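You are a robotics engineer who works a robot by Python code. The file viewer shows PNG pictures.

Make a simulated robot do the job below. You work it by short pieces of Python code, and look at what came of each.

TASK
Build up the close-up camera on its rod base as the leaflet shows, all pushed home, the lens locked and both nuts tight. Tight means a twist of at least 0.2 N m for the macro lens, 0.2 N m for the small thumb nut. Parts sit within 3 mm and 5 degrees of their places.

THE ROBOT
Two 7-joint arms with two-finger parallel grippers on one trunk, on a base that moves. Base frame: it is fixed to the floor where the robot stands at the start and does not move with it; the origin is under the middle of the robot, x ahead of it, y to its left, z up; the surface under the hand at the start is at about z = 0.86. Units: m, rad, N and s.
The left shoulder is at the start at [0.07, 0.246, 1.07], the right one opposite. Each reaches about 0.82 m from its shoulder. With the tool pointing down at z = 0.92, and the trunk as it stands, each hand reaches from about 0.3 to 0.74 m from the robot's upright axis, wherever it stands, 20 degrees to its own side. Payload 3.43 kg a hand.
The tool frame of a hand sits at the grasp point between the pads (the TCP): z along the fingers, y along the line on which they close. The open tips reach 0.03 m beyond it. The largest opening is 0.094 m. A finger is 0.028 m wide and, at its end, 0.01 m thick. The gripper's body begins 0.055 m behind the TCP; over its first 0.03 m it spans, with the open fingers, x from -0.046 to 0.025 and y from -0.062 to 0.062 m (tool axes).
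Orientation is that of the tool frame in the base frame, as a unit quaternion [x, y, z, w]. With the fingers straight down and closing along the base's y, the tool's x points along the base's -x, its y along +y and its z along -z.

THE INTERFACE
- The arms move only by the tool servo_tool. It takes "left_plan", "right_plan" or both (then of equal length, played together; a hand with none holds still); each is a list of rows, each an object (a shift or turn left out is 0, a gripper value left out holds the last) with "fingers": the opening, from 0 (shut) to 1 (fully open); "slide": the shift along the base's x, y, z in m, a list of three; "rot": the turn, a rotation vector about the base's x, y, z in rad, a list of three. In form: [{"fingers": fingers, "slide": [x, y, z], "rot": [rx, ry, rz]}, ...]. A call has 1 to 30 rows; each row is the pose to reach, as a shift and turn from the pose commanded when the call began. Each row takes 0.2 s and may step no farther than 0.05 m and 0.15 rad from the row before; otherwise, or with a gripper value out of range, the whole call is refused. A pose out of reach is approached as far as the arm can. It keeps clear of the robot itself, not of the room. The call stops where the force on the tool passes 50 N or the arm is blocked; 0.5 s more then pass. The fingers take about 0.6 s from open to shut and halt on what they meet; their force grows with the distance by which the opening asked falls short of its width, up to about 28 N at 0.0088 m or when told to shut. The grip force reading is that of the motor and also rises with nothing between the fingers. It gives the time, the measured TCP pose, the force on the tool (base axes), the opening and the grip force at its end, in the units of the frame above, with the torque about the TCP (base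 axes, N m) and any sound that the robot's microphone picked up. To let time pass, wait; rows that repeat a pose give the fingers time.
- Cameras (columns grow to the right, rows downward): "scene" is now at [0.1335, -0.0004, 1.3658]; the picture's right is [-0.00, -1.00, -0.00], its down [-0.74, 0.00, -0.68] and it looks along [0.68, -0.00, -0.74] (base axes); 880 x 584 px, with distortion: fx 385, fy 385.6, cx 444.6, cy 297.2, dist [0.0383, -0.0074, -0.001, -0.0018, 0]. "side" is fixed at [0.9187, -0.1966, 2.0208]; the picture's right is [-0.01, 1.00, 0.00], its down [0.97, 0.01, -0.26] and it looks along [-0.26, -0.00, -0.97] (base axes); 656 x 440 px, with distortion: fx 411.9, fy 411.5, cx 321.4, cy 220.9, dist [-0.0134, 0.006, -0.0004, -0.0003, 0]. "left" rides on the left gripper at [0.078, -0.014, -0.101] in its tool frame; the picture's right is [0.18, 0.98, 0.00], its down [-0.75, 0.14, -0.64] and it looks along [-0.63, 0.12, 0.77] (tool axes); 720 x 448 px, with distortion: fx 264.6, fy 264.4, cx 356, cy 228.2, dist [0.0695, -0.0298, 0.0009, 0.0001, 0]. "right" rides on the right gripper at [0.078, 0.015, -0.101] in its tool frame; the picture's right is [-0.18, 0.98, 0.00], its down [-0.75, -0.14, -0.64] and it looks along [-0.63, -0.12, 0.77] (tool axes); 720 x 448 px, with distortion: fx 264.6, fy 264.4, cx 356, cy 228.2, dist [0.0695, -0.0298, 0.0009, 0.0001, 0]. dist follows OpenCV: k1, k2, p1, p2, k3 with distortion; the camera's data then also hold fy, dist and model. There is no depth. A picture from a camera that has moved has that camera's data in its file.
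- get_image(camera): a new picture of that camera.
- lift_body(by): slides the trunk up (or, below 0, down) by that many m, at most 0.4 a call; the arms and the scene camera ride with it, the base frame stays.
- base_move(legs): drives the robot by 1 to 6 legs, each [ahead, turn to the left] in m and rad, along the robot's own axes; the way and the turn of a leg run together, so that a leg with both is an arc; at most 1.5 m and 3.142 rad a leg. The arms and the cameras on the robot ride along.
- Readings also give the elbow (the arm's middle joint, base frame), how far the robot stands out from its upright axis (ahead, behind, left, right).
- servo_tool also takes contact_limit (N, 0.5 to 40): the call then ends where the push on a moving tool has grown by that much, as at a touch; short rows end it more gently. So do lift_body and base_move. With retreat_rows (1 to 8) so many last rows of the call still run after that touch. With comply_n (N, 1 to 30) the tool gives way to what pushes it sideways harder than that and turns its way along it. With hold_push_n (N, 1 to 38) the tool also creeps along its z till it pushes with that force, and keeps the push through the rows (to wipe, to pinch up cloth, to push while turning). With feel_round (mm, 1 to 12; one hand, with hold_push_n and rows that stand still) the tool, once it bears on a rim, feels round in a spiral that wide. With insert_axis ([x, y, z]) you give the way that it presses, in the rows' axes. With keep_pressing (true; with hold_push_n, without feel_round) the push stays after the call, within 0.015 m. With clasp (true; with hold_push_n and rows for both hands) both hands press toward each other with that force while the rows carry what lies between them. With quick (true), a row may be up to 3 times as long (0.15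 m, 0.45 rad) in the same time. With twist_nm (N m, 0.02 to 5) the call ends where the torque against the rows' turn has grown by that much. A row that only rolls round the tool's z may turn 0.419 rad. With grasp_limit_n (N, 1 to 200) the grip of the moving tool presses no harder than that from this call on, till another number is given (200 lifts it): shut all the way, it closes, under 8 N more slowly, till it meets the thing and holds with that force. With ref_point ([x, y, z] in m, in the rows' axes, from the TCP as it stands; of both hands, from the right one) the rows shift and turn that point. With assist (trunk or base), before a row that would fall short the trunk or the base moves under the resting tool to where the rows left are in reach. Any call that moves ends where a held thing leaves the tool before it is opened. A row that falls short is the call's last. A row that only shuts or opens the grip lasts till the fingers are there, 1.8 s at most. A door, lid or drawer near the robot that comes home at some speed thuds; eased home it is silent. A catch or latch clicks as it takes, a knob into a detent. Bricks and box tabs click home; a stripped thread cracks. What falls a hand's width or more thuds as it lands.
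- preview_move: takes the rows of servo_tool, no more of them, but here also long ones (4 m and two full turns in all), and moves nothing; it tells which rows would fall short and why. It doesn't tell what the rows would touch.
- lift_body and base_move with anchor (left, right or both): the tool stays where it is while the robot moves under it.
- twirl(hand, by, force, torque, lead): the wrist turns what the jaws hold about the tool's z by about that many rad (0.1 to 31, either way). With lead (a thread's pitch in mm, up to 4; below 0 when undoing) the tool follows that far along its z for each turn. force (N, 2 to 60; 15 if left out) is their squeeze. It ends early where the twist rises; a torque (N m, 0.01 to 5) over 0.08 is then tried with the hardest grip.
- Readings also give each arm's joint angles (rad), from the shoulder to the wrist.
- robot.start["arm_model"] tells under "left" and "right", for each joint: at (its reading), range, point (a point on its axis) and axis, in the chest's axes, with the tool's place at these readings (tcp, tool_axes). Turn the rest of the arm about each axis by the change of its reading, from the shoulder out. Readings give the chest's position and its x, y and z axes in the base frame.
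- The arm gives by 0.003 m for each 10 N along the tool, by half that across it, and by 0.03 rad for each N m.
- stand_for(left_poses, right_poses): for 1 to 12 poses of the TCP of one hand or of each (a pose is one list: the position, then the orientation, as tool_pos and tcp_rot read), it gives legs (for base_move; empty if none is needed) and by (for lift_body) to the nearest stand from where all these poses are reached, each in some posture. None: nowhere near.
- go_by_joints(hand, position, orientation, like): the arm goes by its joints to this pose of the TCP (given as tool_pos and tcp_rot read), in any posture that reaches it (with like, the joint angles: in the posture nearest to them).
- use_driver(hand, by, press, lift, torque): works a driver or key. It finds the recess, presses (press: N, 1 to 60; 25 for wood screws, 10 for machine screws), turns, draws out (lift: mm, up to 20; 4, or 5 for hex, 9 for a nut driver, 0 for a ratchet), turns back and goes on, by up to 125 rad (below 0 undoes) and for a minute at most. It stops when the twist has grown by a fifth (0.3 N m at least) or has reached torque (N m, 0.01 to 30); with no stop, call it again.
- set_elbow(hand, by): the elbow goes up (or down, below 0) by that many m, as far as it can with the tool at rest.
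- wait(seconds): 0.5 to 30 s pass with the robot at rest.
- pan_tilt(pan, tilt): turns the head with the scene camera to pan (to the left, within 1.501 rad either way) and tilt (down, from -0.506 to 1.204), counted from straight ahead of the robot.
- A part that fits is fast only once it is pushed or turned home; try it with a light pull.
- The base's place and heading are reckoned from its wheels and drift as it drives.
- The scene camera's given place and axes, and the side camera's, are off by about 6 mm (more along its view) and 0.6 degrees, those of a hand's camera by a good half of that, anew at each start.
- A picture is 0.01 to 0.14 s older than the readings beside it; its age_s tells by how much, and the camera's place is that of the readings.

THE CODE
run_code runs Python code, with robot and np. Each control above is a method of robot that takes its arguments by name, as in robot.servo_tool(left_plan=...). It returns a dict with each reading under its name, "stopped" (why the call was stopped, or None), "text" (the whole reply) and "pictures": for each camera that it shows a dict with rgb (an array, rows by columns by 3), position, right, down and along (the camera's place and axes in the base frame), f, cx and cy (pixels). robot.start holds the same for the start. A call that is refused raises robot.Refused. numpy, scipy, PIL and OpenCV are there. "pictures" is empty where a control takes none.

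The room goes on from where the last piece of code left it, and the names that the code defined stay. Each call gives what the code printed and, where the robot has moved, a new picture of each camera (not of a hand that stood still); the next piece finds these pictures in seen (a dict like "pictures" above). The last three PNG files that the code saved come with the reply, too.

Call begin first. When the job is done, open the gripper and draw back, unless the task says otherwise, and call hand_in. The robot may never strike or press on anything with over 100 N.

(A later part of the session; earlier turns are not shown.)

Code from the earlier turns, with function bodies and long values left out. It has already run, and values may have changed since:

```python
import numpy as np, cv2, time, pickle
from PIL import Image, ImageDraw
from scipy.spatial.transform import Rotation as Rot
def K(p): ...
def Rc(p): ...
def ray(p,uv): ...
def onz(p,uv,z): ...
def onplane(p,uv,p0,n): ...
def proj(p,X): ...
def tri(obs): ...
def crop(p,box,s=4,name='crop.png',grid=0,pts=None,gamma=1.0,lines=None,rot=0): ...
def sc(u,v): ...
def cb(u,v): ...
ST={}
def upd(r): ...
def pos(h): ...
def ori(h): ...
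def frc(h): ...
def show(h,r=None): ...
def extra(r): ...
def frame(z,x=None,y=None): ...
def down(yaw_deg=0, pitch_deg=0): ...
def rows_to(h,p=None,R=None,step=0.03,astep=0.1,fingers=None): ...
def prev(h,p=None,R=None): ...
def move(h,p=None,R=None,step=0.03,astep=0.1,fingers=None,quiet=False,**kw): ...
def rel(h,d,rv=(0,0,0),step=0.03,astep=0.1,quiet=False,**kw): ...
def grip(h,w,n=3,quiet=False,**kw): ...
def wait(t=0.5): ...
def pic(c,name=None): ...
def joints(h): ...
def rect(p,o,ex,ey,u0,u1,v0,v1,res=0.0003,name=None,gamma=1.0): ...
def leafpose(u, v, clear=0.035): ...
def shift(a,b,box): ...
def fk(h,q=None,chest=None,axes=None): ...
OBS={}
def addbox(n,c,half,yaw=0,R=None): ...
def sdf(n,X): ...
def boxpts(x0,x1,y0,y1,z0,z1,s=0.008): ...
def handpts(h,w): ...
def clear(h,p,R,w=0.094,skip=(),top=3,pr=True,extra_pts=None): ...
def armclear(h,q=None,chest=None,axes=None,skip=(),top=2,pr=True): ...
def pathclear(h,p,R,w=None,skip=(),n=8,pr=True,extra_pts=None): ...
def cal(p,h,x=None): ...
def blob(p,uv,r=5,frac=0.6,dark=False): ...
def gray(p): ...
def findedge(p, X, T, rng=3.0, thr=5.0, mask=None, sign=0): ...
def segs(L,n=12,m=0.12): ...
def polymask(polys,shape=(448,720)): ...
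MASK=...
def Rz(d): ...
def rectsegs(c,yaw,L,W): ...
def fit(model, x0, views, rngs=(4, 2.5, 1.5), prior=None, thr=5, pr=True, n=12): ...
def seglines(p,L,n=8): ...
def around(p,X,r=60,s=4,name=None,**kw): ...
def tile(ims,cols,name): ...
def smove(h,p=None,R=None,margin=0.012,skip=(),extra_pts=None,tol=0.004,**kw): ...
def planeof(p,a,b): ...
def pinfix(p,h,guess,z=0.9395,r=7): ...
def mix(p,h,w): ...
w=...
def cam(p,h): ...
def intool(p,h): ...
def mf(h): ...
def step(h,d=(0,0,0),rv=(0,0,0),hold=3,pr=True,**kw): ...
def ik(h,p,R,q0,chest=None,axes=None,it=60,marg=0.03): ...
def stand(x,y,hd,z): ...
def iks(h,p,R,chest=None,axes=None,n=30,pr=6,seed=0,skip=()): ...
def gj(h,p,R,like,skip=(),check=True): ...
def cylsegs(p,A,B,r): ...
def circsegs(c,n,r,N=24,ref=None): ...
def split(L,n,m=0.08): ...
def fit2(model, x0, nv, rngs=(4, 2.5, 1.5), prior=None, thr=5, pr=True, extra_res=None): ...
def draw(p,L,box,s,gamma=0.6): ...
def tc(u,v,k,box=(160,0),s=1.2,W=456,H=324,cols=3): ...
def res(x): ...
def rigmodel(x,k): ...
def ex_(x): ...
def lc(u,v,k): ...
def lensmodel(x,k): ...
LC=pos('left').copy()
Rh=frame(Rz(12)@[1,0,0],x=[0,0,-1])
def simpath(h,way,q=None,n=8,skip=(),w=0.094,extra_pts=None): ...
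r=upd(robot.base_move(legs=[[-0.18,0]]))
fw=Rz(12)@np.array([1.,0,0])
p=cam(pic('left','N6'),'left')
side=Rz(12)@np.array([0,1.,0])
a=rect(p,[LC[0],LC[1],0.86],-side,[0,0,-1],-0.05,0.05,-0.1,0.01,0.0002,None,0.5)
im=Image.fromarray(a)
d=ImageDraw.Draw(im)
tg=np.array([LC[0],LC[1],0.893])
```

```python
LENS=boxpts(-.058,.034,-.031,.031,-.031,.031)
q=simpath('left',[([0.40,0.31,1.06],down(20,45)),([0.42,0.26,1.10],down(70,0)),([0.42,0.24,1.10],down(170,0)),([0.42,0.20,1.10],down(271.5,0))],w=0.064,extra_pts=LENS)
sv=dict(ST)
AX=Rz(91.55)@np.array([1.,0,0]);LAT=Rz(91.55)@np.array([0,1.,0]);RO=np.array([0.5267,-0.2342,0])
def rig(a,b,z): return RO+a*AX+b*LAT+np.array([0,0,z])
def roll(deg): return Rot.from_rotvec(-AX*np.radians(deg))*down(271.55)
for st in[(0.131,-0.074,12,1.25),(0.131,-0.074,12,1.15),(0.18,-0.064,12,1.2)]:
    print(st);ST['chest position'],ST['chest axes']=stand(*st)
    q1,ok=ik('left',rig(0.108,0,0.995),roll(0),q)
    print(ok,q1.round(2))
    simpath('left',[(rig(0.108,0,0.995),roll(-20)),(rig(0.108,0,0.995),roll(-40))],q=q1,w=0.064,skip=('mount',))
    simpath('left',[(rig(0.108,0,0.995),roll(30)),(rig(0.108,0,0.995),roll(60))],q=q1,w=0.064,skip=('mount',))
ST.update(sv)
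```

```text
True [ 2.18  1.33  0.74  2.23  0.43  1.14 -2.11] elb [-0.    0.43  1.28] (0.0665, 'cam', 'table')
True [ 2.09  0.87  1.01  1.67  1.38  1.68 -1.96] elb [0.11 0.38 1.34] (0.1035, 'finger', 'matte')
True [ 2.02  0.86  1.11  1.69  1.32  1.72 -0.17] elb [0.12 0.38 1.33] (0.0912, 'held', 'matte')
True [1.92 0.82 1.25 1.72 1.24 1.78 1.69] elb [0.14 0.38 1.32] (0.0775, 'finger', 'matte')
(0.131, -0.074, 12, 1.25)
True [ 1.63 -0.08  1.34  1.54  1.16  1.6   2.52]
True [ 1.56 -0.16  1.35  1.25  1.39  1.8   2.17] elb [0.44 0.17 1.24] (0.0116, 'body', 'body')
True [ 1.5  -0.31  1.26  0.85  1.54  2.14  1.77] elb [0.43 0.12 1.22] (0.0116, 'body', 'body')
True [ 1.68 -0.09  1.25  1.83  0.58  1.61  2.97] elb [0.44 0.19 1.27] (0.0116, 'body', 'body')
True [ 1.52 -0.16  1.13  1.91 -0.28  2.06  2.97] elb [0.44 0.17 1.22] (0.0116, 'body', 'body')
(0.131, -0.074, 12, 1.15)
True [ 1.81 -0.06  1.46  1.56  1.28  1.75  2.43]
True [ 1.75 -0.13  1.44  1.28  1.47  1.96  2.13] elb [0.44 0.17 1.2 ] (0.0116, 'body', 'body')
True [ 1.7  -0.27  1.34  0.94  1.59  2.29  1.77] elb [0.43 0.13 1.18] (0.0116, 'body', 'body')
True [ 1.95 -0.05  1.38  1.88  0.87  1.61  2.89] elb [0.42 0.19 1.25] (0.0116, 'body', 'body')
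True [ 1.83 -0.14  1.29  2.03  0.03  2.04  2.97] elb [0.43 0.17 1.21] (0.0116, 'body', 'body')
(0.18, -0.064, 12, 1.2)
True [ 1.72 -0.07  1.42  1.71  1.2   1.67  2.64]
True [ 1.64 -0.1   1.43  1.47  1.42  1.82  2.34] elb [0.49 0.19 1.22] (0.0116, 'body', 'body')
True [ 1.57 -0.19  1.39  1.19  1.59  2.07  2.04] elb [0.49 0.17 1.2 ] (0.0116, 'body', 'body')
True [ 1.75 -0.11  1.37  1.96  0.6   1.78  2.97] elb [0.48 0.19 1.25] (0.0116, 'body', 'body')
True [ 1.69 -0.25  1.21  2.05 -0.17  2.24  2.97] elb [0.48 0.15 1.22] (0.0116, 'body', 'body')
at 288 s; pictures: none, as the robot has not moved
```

```python
sv=dict(ST)
for st in[(0.131,-0.074,12,1.2)]:
    print(st);ST['chest position'],ST['chest axes']=stand(*st)
    q1,ok=ik('left',rig(0.108,0,0.995),roll(0),[1.7,0,1.4,1.5,-.7,-1.7,-.2])
    print(ok,q1.round(2))
    simpath('left',[(rig(0.108,0,0.995),roll(-20)),(rig(0.108,0,0.995),roll(-40))],q=q1,w=0.064,skip=('mount',))
    simpath('left',[(rig(0.108,0,0.995),roll(30)),(rig(0.108,0,0.995),roll(60))],q=q1,w=0.064,skip=('mount',))
ST.update(sv)
smove('left',[0.40,0.31,1.08],down(20,45),extra_pts=LENS,quiet=True)
smove('left',[0.40,0.28,1.14],down(70,0),extra_pts=LENS,quiet=True);joints('left')
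q,ok=ik('left',[0.38,0.22,1.14],down(-88.5),[2.2,0.8,1.0,1.7,-.5,-1.9,-.2]);print(q,ok)
q0=np.array(ST['left_joint angles'])
for t in np.linspace(0,1,7): print(fk('left',q0+t*(q-q0))[1].round(3))
```

```text
(0.131, -0.074, 12, 1.2)
True [ 1.85 -0.09  1.3   1.56 -0.83 -1.53  0.27]
True [ 1.73 -0.16  1.32  1.28 -0.44 -1.8   0.15] elb [0.44 0.17 1.24] (0.0116, 'body', 'body')
True [ 1.62 -0.29  1.28  0.91  0.   -2.19  0.18] elb [0.43 0.13 1.2 ] (0.0116, 'body', 'body')
True [ 2.05 -0.15  1.19  1.87 -1.39 -1.35  0.72] elb [0.41 0.16 1.32] (0.0116, 'body', 'body')
True [ 2.14 -0.37  1.06  1.98 -1.73 -1.65  1.35] elb [0.4  0.1  1.33] (0.0116, 'body', 'body')
left [2.164, 0.96, 1.047, 1.714, 1.316, 1.813, -2.04] elbow [0.0862, 0.3965, 1.3425] chest [-0.045, -0.1106, 1.2501]
[ 2.1767  0.9241  1.0759  1.8577 -0.6743 -1.7889 -0.369 ] True
[0.401 0.279 1.14 ]
[0.515 0.307 1.187]
[0.575 0.255 1.275]
[0.555 0.154 1.316]
[0.481 0.084 1.274]
[0.41  0.108 1.186]
[0.38 0.22 1.14]
at 293 s; pictures: scene, left, side
```

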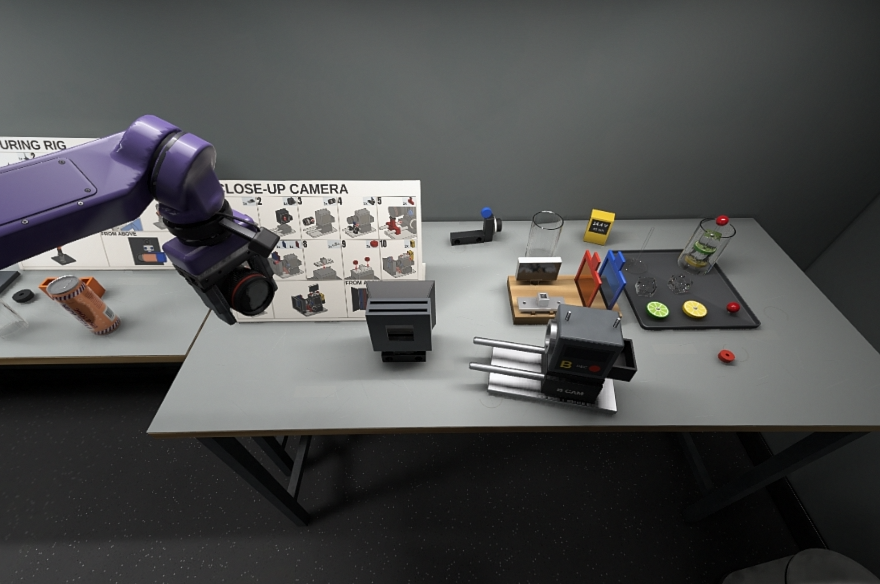

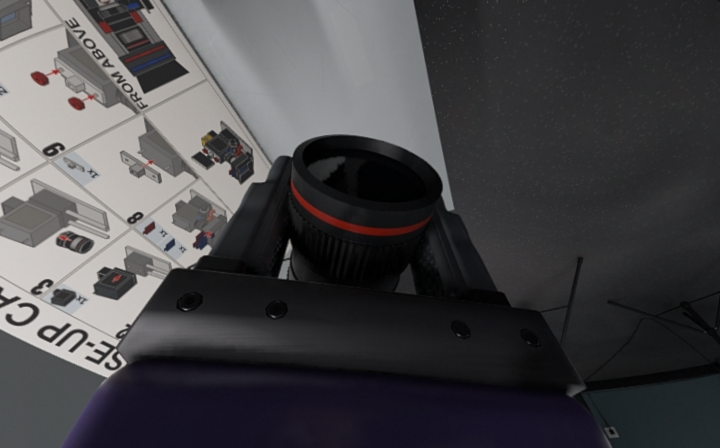

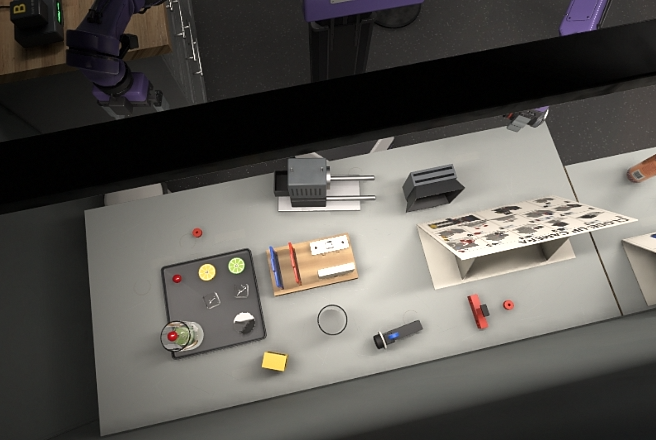

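```python
gj('left',[0.36,0.18,1.16],down(-88.5),q)
r=upd(robot.base_move(legs=[[0,-0.30],[0.18,0],[0,0.30]]));extra(r);print(ST['robot x, y, heading']);show('left');show('right')
```

```text
joint path [ 2.24  0.88  1.09  1.94 -0.61 -1.8  -0.25] (0.15, 'finger', 'matte')
Traceback (most recent call last):
  File "code50", line 2, in <module>
    gj('left',[0.36,0.18,1.16],down(-88.5),q)
    ~~^^^^^^^^^^^^^^^^^^^^^^^^^^^^^^^^^^^^^^^
  File "code34", line 11, in gj
    r=upd(robot.go_by_joints(hand=h,position=list(map(float,p)),orientation=R.as_quat().tolist(),like=q.tolist()));extra(r);show(h);joints(h);return r
          ~~~~~~~~~~~~~~~~~~^^^^^^^^^^^^^^^^^^^^^^^^^^^^^^^^^^^^^^^^^^^^^^^^^^^^^^^^^^^^^^^^^^^^^^^^^^^^^^^^^^^^^
Refused: it found no way there; nothing moved
at 293 s; pictures: scene, side
```

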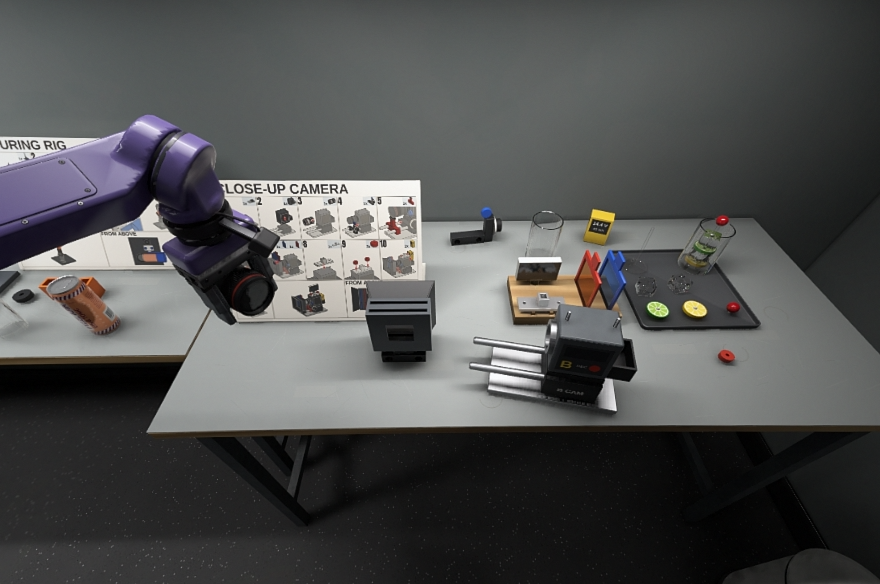

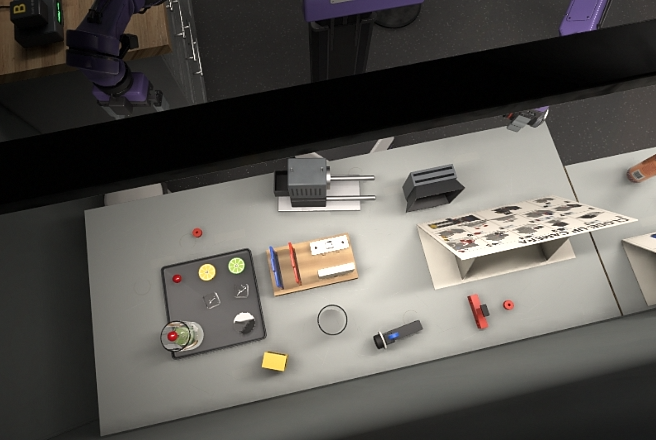

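```python
def gjq(h,q,**kw):
    _,t,M,_=fk(h,q);return gj(h,t,Rot.from_matrix(M),q,**kw)
qa=np.array(ST['left_joint angles']);qb,ok=ik('left',[0.36,0.18,1.16],down(-88.5),q)
for t in(0.33,0.67,1.0): gjq('left',qa+t*(qb-qa))
```

```text
joint path [ 2.19  0.94  1.06  1.79  0.68  0.62 -1.45] (0.1496, 'finger', 'matte')
left pos [0.5707 0.2356 1.2822] x [-0.266 -0.616 -0.741] z [ 0.952 -0.048 -0.302] F [-1.2, 0.2, -2.9] T [0.0, -0.01, -0.02] open 0.0634 grip 28.1 stop None
left [2.208, 0.932, 1.042, 1.791, 0.698, 0.613, -1.452] elbow [0.0879, 0.3896, 1.3533] chest [-0.0446, -0.1107, 1.2504]
joint path [ 2.22  0.91  1.08  1.87  0.03 -0.61 -0.84] (0.1715, 'finger', 'leaflet')
left pos [0.4552 0.0479 1.2884] x [-0.275  0.192 -0.942] z [ 0.421 -0.857 -0.298] F [0.2, -0.6, -2.9] T [-0.02, -0.01, 0.01] open 0.0634 grip 28.0 stop None
left [2.218, 0.911, 1.079, 1.871, 0.03, -0.604, -0.843] elbow [0.0945, 0.3887, 1.3584] chest [-0.0448, -0.1108, 1.2493]
joint path [ 2.24  0.88  1.09  1.94 -0.61 -1.8  -0.25] (0.1585, 'finger', 'matte')
left pos [0.3597 0.1801 1.1594] x [-0.024  1.     0.004] z [ 0.001  0.004 -1.   ] F [0.2, 0.2, -3.7] T [0.03, 0.02, 0.01] open 0.0634 grip 27.8 stop None
left [2.297, 0.866, 1.03, 1.948, -0.599, -1.754, -0.284] elbow [0.089, 0.3789, 1.3754] chest [-0.0448, -0.1109, 1.2495]
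at 302 s; pictures: scene, left, side
```

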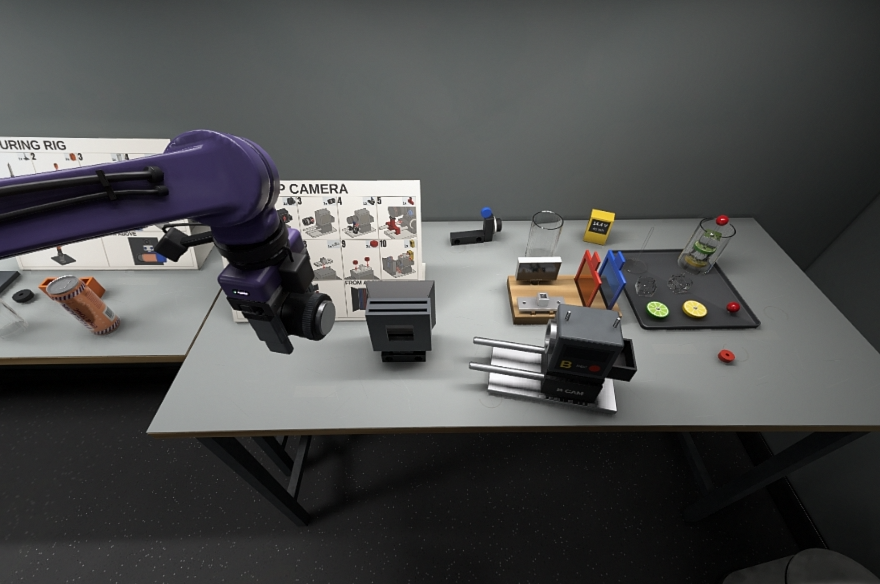

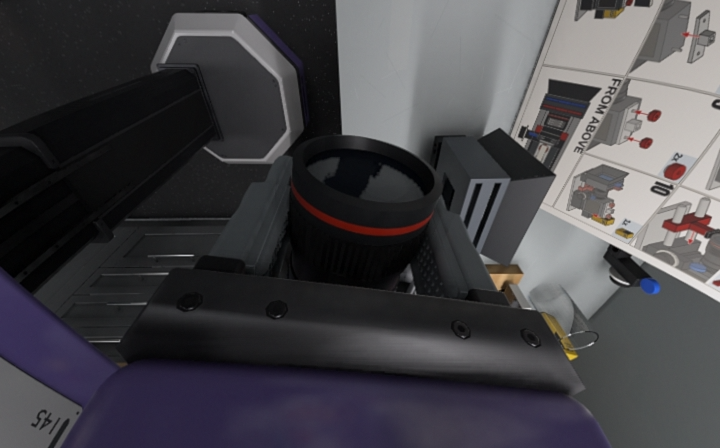

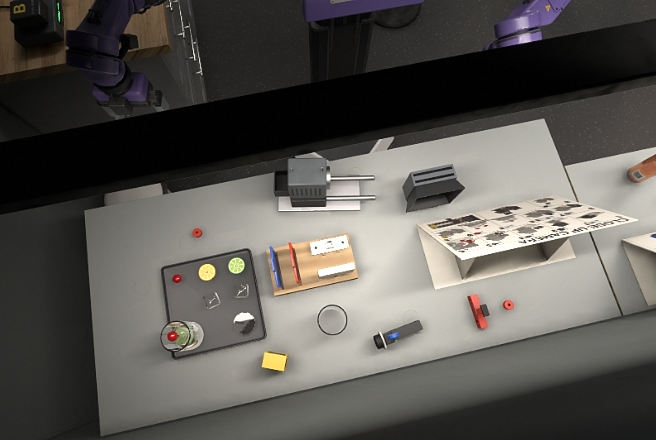

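```python
r=upd(robot.base_move(legs=[[0,-0.30],[0.185,0],[0,0.30]]));extra(r);print(ST['robot x, y, heading']);show('left');show('right')
smove('left',[0.52,0.0,1.16],down(-88.45),extra_pts=LENS,quiet=True)
r=upd(robot.lift_body(by=-0.04));extra(r)
smove('left',[0.523,-0.06,1.06],down(-88.45),extra_pts=LENS,quiet=True);wait(.5);p=pic('left','N8');joints('left')
q=intool(p,'left')
crop(q,(270,110,470,310),5,'a.png',gamma=0.45,grid=20)
```

```text
[0.141, -0.1273, 0.212]
left pos [0.5455 0.1625 1.1585] x [-0.023  1.     0.004] z [-0.001  0.004 -1.   ] F [-0.1, 0.3, -3.4] T [0.04, 0.01, 0.02] open 0.0634 grip 27.8 stop None
right pos [ 0.6487 -0.606   1.2285] x [-1.     0.004 -0.002] z [ 0.002 -0.    -1.   ] F [-0.9, -0.5, 0.3] T [-0.03, -0.01, -0.01] open 0.0941 grip 0.0 stop None
left [2.169, 0.26, 1.143, 1.902, -0.672, -1.4, 0.059] elbow [0.387, 0.2253, 1.3649] chest [0.1405, -0.1284, 1.2106]
at 311 s; pictures: scene, right, left, side, a.png
```

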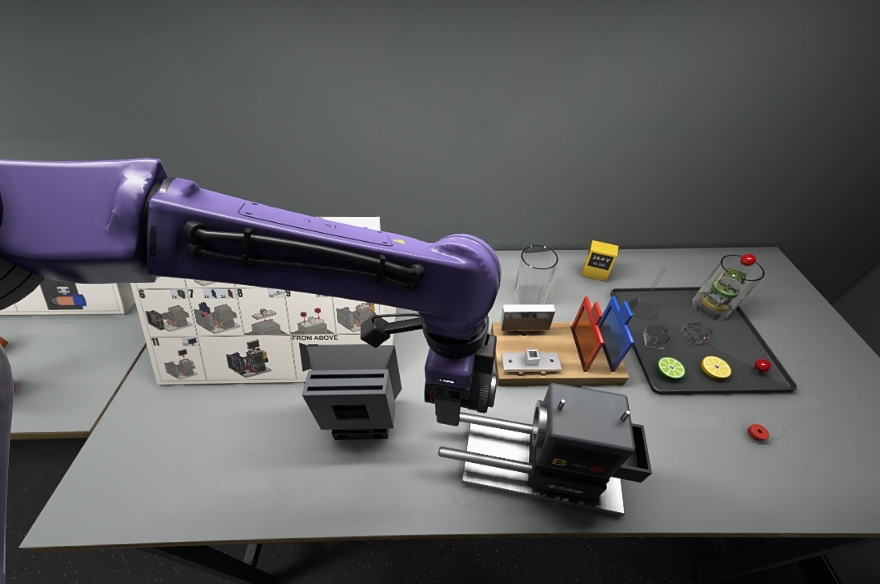

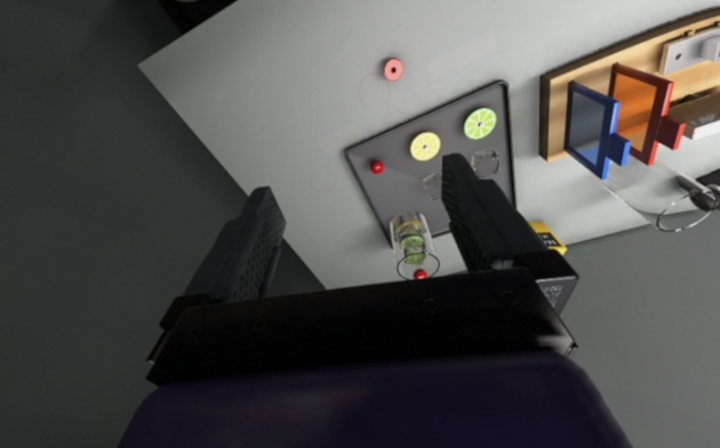

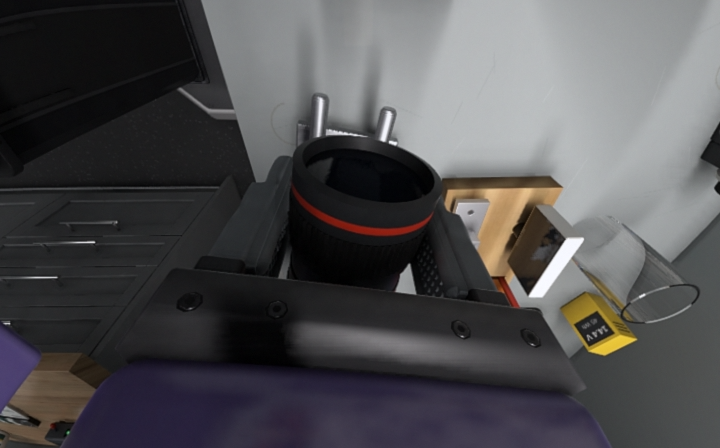

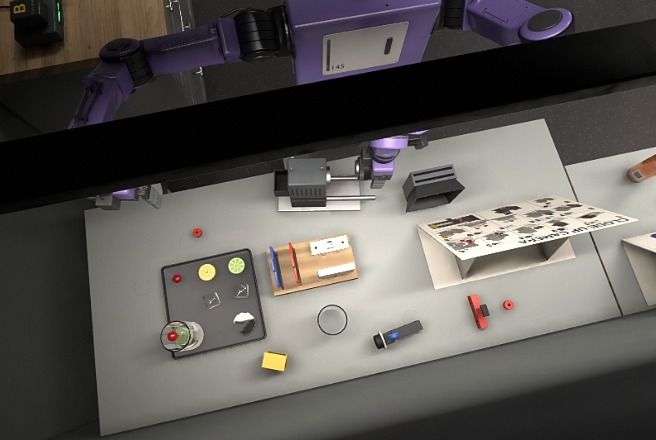

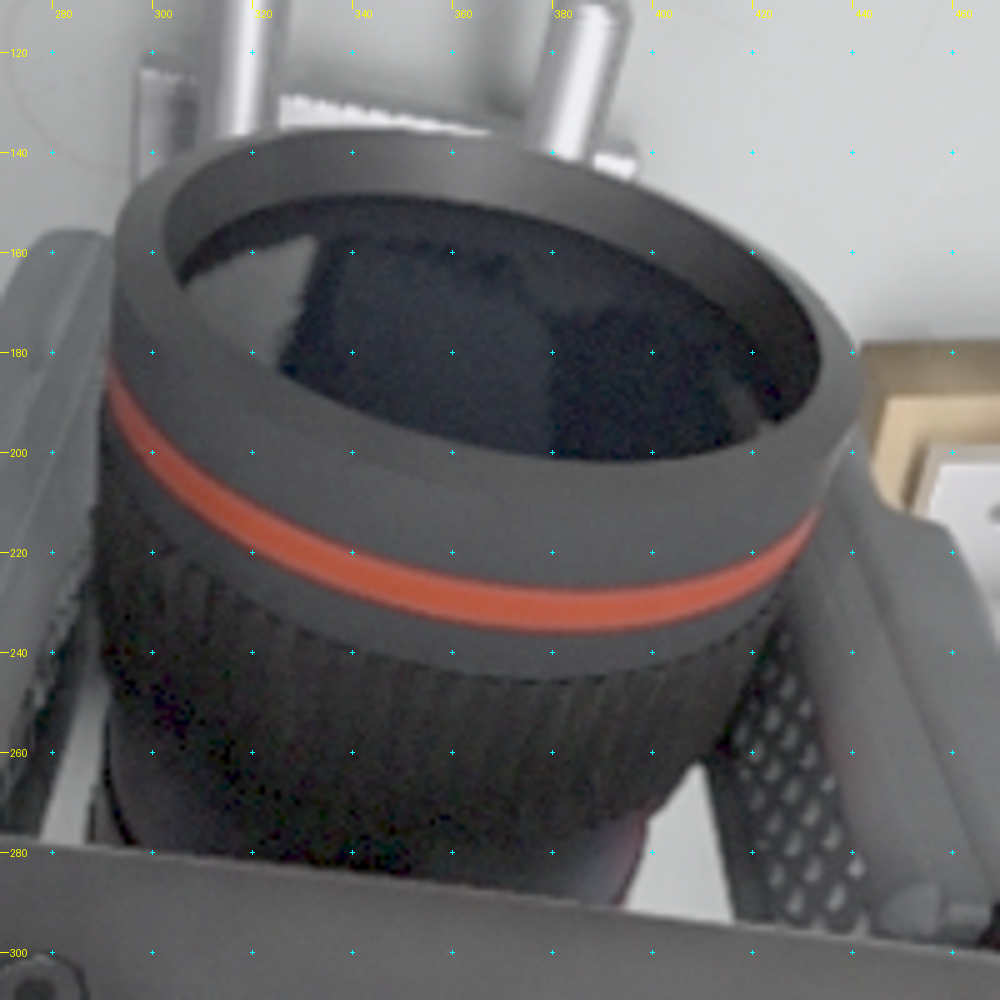

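```python
def lm(x,k):
    n=Rot.from_rotvec([0,x[3],0]).apply([1,0,0]);c=np.array(x[:3]);L=[]
    L+=[s for s in circsegs(c,n,x[4],48) if s[0][2]>c[2]+0.003]
    L+=[s for s in circsegs(c,n,x[5],48) if s[0][2]<c[2]-0.012 or s[0][2]>c[2]-0.004]
    for d in x[6:8]: L+=[s for s in circsegs(c-n*d,n,x[4]+0.0002,48) if s[0][2]<c[2]-0.014]
    return q,None,L
xlen=fit2(lm,[0.0337,0,0,0,0.0295,0.0255,0.007,0.0095],1,rngs=(6,3,2),thr=3,prior=[0.002,1,1,0.03,1,1,1,1])
draw(q,lm(xlen,0)[2],(280,120,460,260),5,0.45).save('a.png')
w=cam(p,'left')
for uv,b in[((320,96),0.03),((388,110),-0.03)]: print(onz(w,uv,0.910),rig(0.187,b,0.91))
def rm(x,k):
    R=Rz(91.55);o=np.array([x[0],-0.2342,0]);W=lambda a,b,z:o+R@np.array([a,b,z]);L=[]
    for sg in(-1,1): L+=split(cylsegs(w,W(0.155,sg*0.03,0.91),W(0.18,sg*0.03,0.91),0.0074),6)
    return w,None,L
fit2(rm,[0.5267],1,rngs=(6,3))
```

```text
Traceback (most recent call last):
  File "code53", line 8, in <module>
    xlen=fit2(lm,[0.0337,0,0,0,0.0295,0.0255,0.007,0.0095],1,rngs=(6,3,2),thr=3,prior=[0.002,1,1,0.03,1,1,1,1])
  File "code37", line 32, in fit2
    s=least_squares(res,x,loss='soft_l1',f_scale=0.4,x_scale='jac',max_nfev=25);x=s.x
  File "code37", line 28, in res
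    p,m,L=model(x,k);r.append(((np.atleast_2d(proj(p,np.array(L).mean(1)[i]))-uv)*nn).sum(1))
                                                     ~~~~~~~~~~~~~~~~~~~^^^
IndexError: index 59 is out of bounds for axis 0 with size 59
at 311 s; pictures: none, as the robot has not moved
```

```python
def arc(c,e1,e2,r,a0,a1,N):
    L=[];e1=np.array(e1,float);e2=np.array(e2,float)
    for t in np.radians(np.linspace(a0,a1,N)):
        m=np.array(c)+r*(np.cos(t)*e1+np.sin(t)*e2);d=(-np.sin(t)*e1+np.cos(t)*e2)*5e-4;L.append((m-d,m+d))
    return L
def lm(x,k):
    M=Rot.from_rotvec([0,x[3],0]).as_matrix();n,e1,e2=M.T;c=np.array(x[:3]);L=[]
    L+=arc(c,e1,e2,x[4],10,170,20)+arc(c,e1,e2,x[5],-10,190,20)+arc(c,e1,e2,x[5],230,310,10)
    for d in x[6:8]: L+=arc(c-n*d,e1,e2,x[4]+0.0002,205,335,16)
    return q,None,L
xlen=fit2(lm,[0.0337,0,0,0,0.0295,0.0255,0.007,0.0095],1,rngs=(6,3,2),thr=3,prior=[0.002,1,1,0.03,1,1,1,1])
draw(q,lm(xlen,0)[2],(280,120,460,260),5,0.45).save('a.png')
w=cam(p,'left')
for uv,b in[((320,96),0.03),((388,110),-0.03)]: print(onz(w,uv,0.910),rig(0.187,b,0.91))
def rm(x,k):
    R=Rz(91.55);o=np.array([x[0],-0.2342,0]);W=lambda a,b,z:o+R@np.array([a,b,z]);L=[]
    for sg in(-1,1): L+=split(cylsegs(w,W(0.155,sg*0.03,0.91),W(0.18,sg*0.03,0.91),0.0074),6)
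    return w,None,L
fit2(rm,[0.5267],1,rngs=(6,3))
```

```text
fit [ 0.0337 -0.0005 -0.006   0.0054  0.028   0.0246  0.0074  0.0074] n 69 med px 0.08
[ 0.4896 -0.0474  0.91  ] [ 0.4917 -0.0481  0.91  ]
[ 0.5492 -0.0461  0.91  ] [ 0.5516 -0.0465  0.91  ]
fit [0.5311] n 13 med px 0.41
at 311 s; pictures: a.png
```

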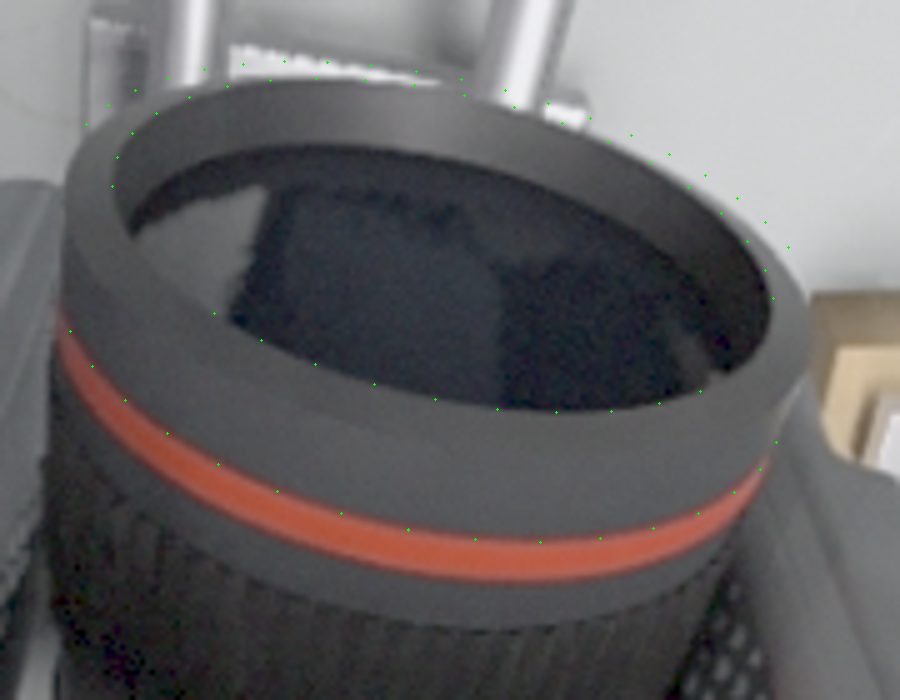

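```python
RO=np.array([0.5246,-0.2337,0])
smove('left',rig(0.17,0,0.995),roll(0),extra_pts=LENS,quiet=True)
smove('left',rig(0.131,0,0.995),roll(0),extra_pts=LENS,margin=0.005,quiet=True,step=0.01,contact_limit=4);joints('left')
joints('right')
S=iks('right',[0.62,-0.25,1.12],down(150,10),pr=4)
prev('right',[0.66,-0.40,1.15],down(80,0))
upd(robot.pan_tilt(pan=-0.25,tilt=0.95));p=pic('scene');around(p,rig(0.07,0,0.995),70,6,'a.png',gamma=0.5)
```

```text
left [2.053, 0.087, 1.103, 1.827, -0.808, -1.272, 0.119] elbow [0.4124, 0.1802, 1.33] chest [0.1402, -0.1281, 1.2087]
right [2.681, 1.545, 0.927, 1.527, -0.358, -2.768, 1.396] elbow [0.3467, -0.6297, 1.2306] chest [0.1402, -0.1281, 1.2087]
  m0.60 [ 2.28  0.96  1.03  1.91 -0.44 -1.82 -1.02] elb [ 0.45 -0.54  1.32] (0.2083, 'fore2', 'studs')
  m0.37 [2.6  0.77 0.62 1.91 1.9  1.56 0.93] elb [ 0.43 -0.51  1.38] (0.2132, 'fore2', 'studs')
  m0.60 [ 2.02  1.02  1.33  1.91 -0.47 -1.99 -0.87] elb [ 0.47 -0.55  1.28] (0.2017, 'fore2', 'studs')
  m0.60 [ 1.75  1.03  1.64  1.91 -0.48 -2.16 -0.73] elb [ 0.48 -0.55  1.24] (0.1928, 'fore2', 'studs')
preview every row is in reach
at 315 s; pictures: scene, left, side, a.png
```

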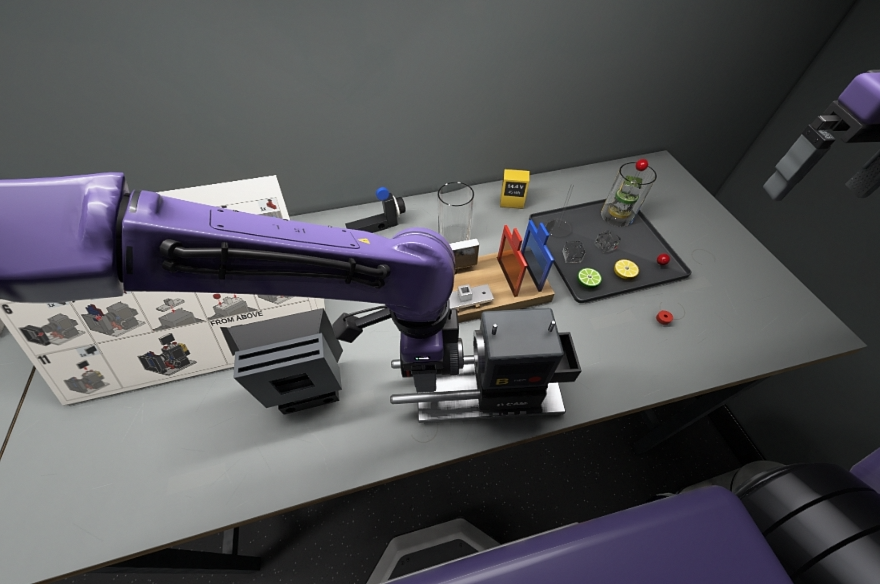

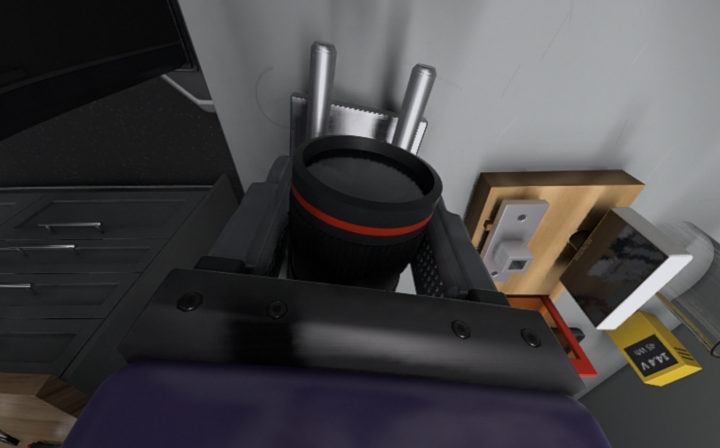

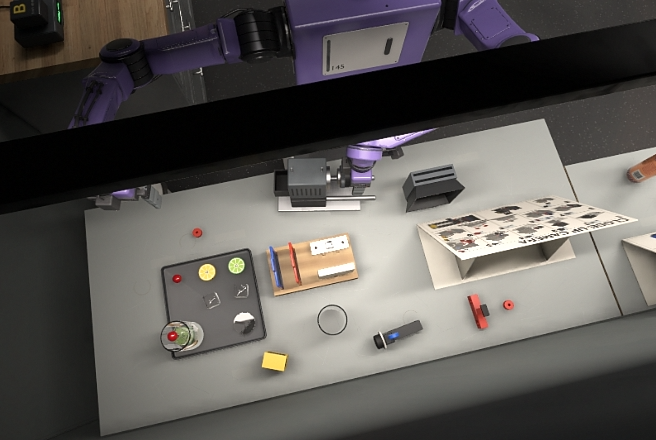

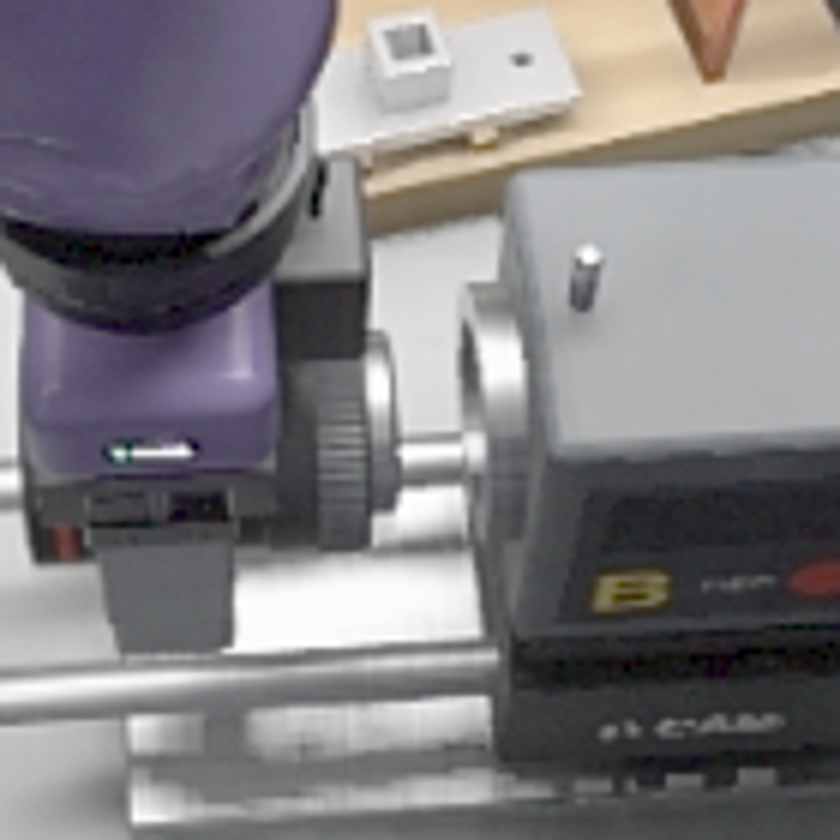

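```python
def lefthand_box(name='lh',h='left'):
    M=ori(h).as_matrix();addbox(name,pos(h)+M@[0,0,-0.15],[0.05,0.062,0.10],R=M)
lefthand_box()
smove('right',[0.66,-0.40,1.15],down(80,0),quiet=True)
smove('right',[0.67,-0.23,1.09],down(170,10),quiet=True);wait(.5);p=cam(pic('right','M0'),'right');joints('right')
around(p,rig(0.07,0,0.995),70,6,'a.png',gamma=0.5,grid=20)
```

```text
right [1.923, 0.841, 1.304, 1.677, -0.536, -1.963, -1.312] elbow [0.5033, -0.5041, 1.28] chest [0.1407, -0.1284, 1.2112]
at 323 s; pictures: scene, right, side, a.png
```

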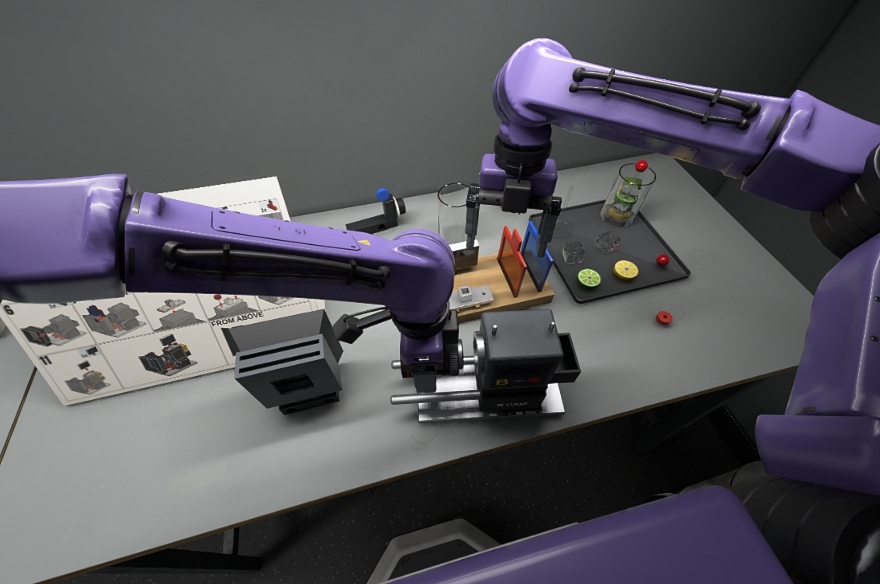

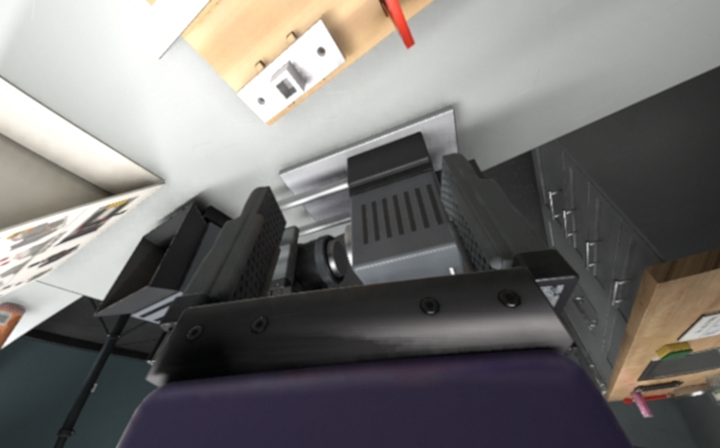

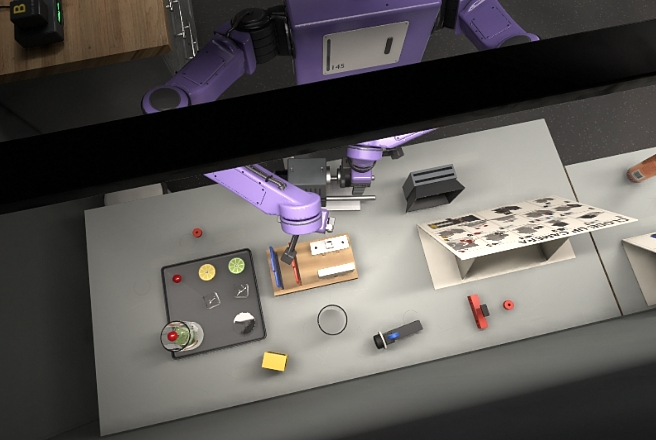

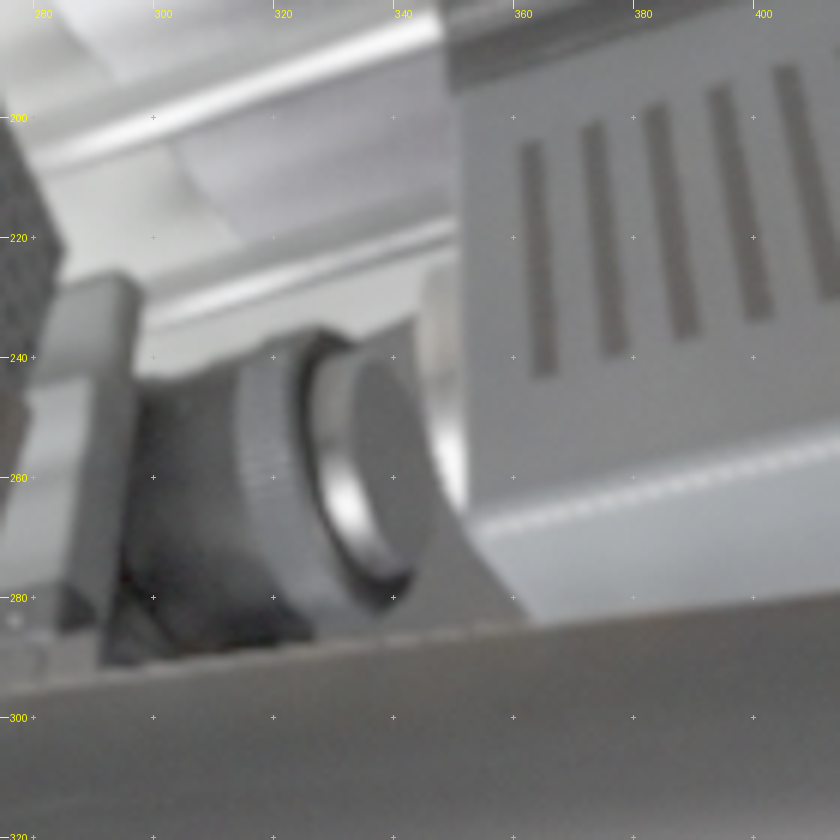

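```python
smove('right',[0.665,-0.185,1.085],down(185,20),quiet=True);wait(.5);p=cam(pic('right','M1'),'right');joints('right')
# rectify on the plane through the axis, square to the line of sight
def axisview(p,a0=0.03,a1=0.12,hw=0.04,res=0.00012,z=0.995,gamma=0.5):
    c=rig(0.07,0,z);v=c-p['position'];v-=AX*(v@AX);v/=np.linalg.norm(v);e=np.cross(v,AX)
    if e[2]>0: e=-e
    a=rect(p,rig(0,0,z),AX,e,a0,a1,-hw,hw,res,None,gamma);im=Image.fromarray(a);d=ImageDraw.Draw(im)
    d.line([(0,hw/res),(im.width,hw/res)],fill=(0,255,0))
    for t in np.arange(-0.035,0.036,0.005): d.line([(0,(hw+t)/res),(10,(hw+t)/res)],fill=(255,255,0));d.text((12,(hw+t)/res-5),'%d'%round(t*1000),fill=(255,255,0))
    for t in np.arange(a0+0.01,a1,0.01): d.line([((t-a0)/res,0),((t-a0)/res,10)],fill=(255,255,0));d.text(((t-a0)/res,12),'%d'%round(t*1000),fill=(255,255,0))
    print('down in picture =',e.round(2));return im
tile([axisview(p),axisview(pic('scene'))],2,'a.png')
```

```text
right [1.869, 0.63, 1.312, 1.47, -0.307, -2.138, -1.466] elbow [0.5259, -0.4497, 1.2759] chest [0.1408, -0.1279, 1.208]
down in picture = [ 0.53  0.01 -0.85]
down in picture = [-0.89 -0.02 -0.46]
at 325 s; pictures: scene, right, side, a.png
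```

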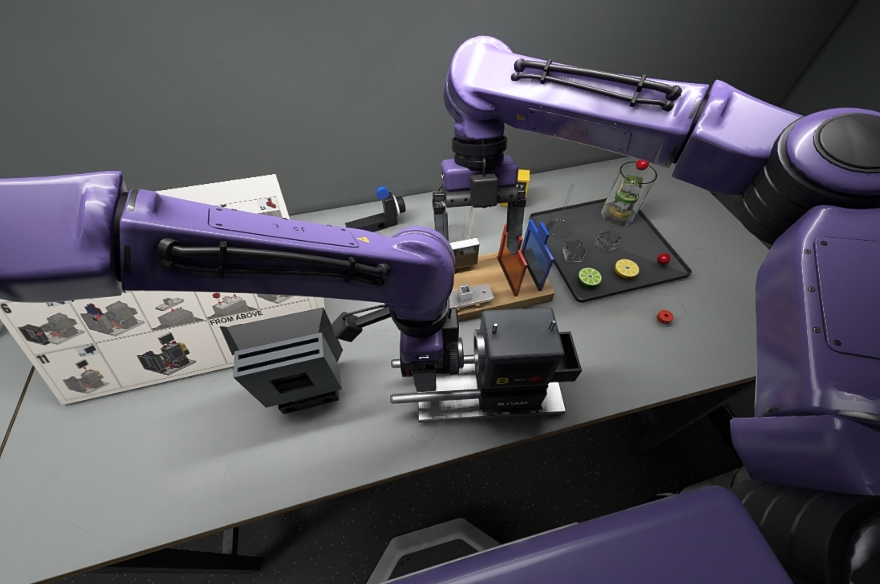

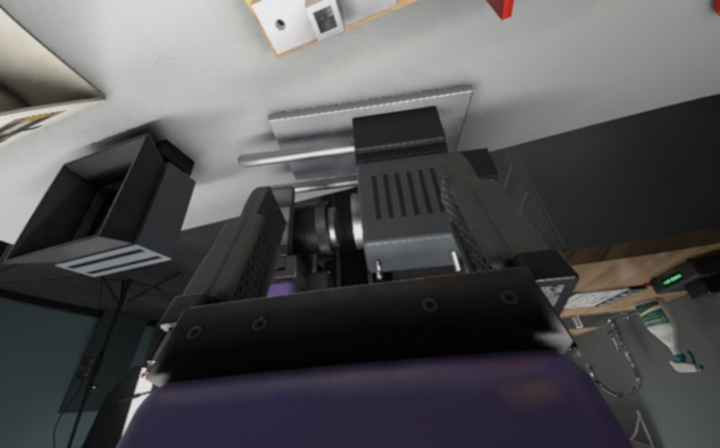

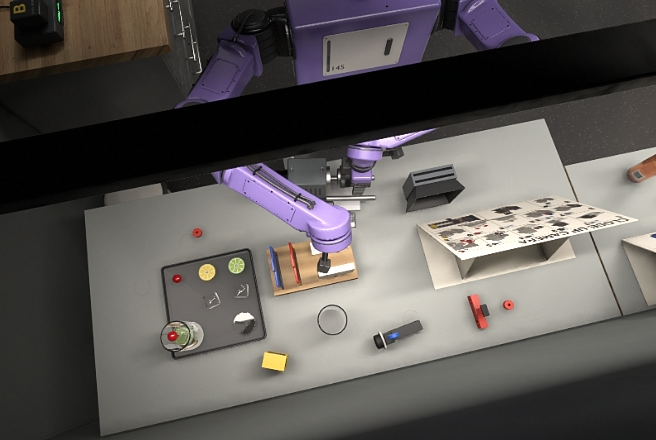

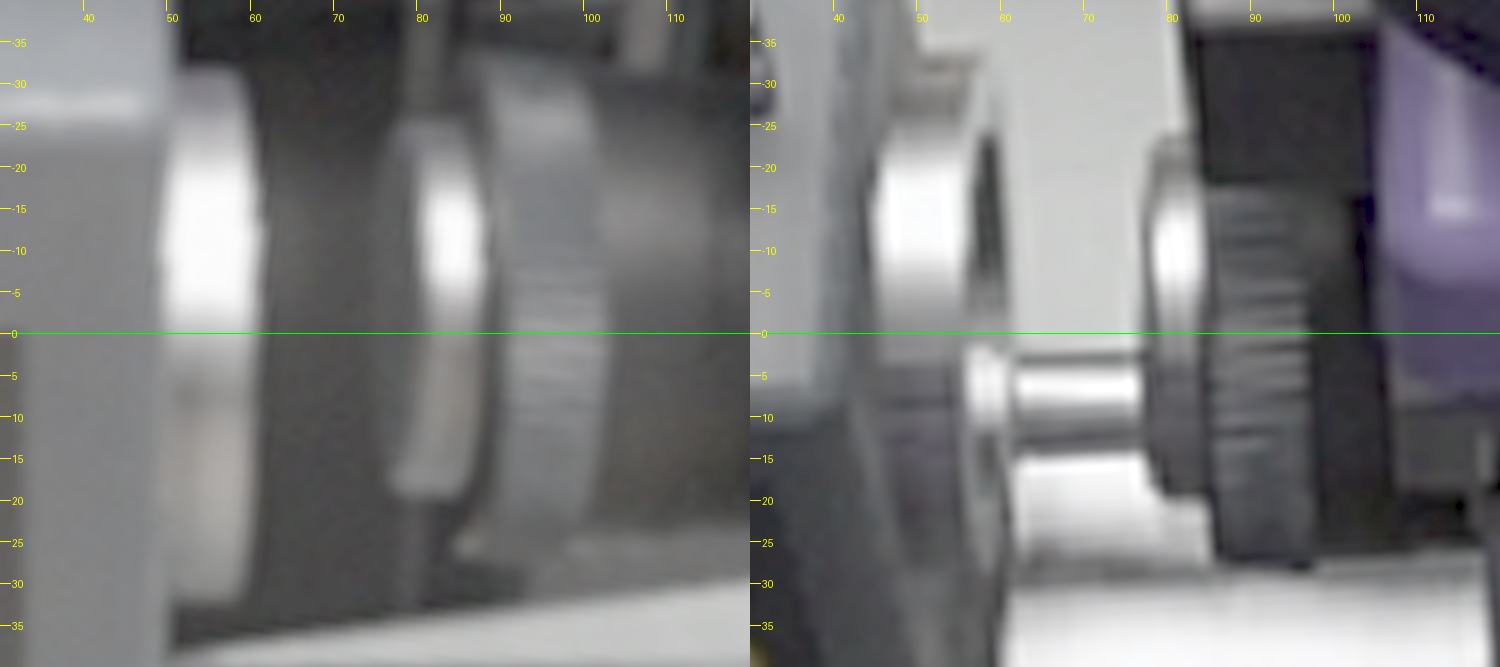

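```python
step('left',np.array([0.0014,0,-0.0028])-AX*0.006,pr=False);step('left',-AX*0.006);wait(.5)
p=cam(pic('right','M2'),'right')
tile([axisview(p,0.04,0.10),axisview(pic('scene'),0.04,0.10)],2,'a.png');show('left')
```

```text
[ 0.5215 -0.1141  0.9925] F [ 0.  -0.  -3.4] T [0.06, 0.03, -0.02] 0.0634
down in picture = [ 0.53  0.01 -0.85]
down in picture = [-0.89 -0.02 -0.46]
left pos [ 0.5222 -0.1142  0.9937] x [-0.024  1.    -0.001] z [ 0.001 -0.001 -1.   ] F [0.9, 0.5, -3.8] T [0.05, 0.0, 0.02] open 0.0634 grip 27.8 stop None
at 327 s; pictures: scene, left, side, a.png
```

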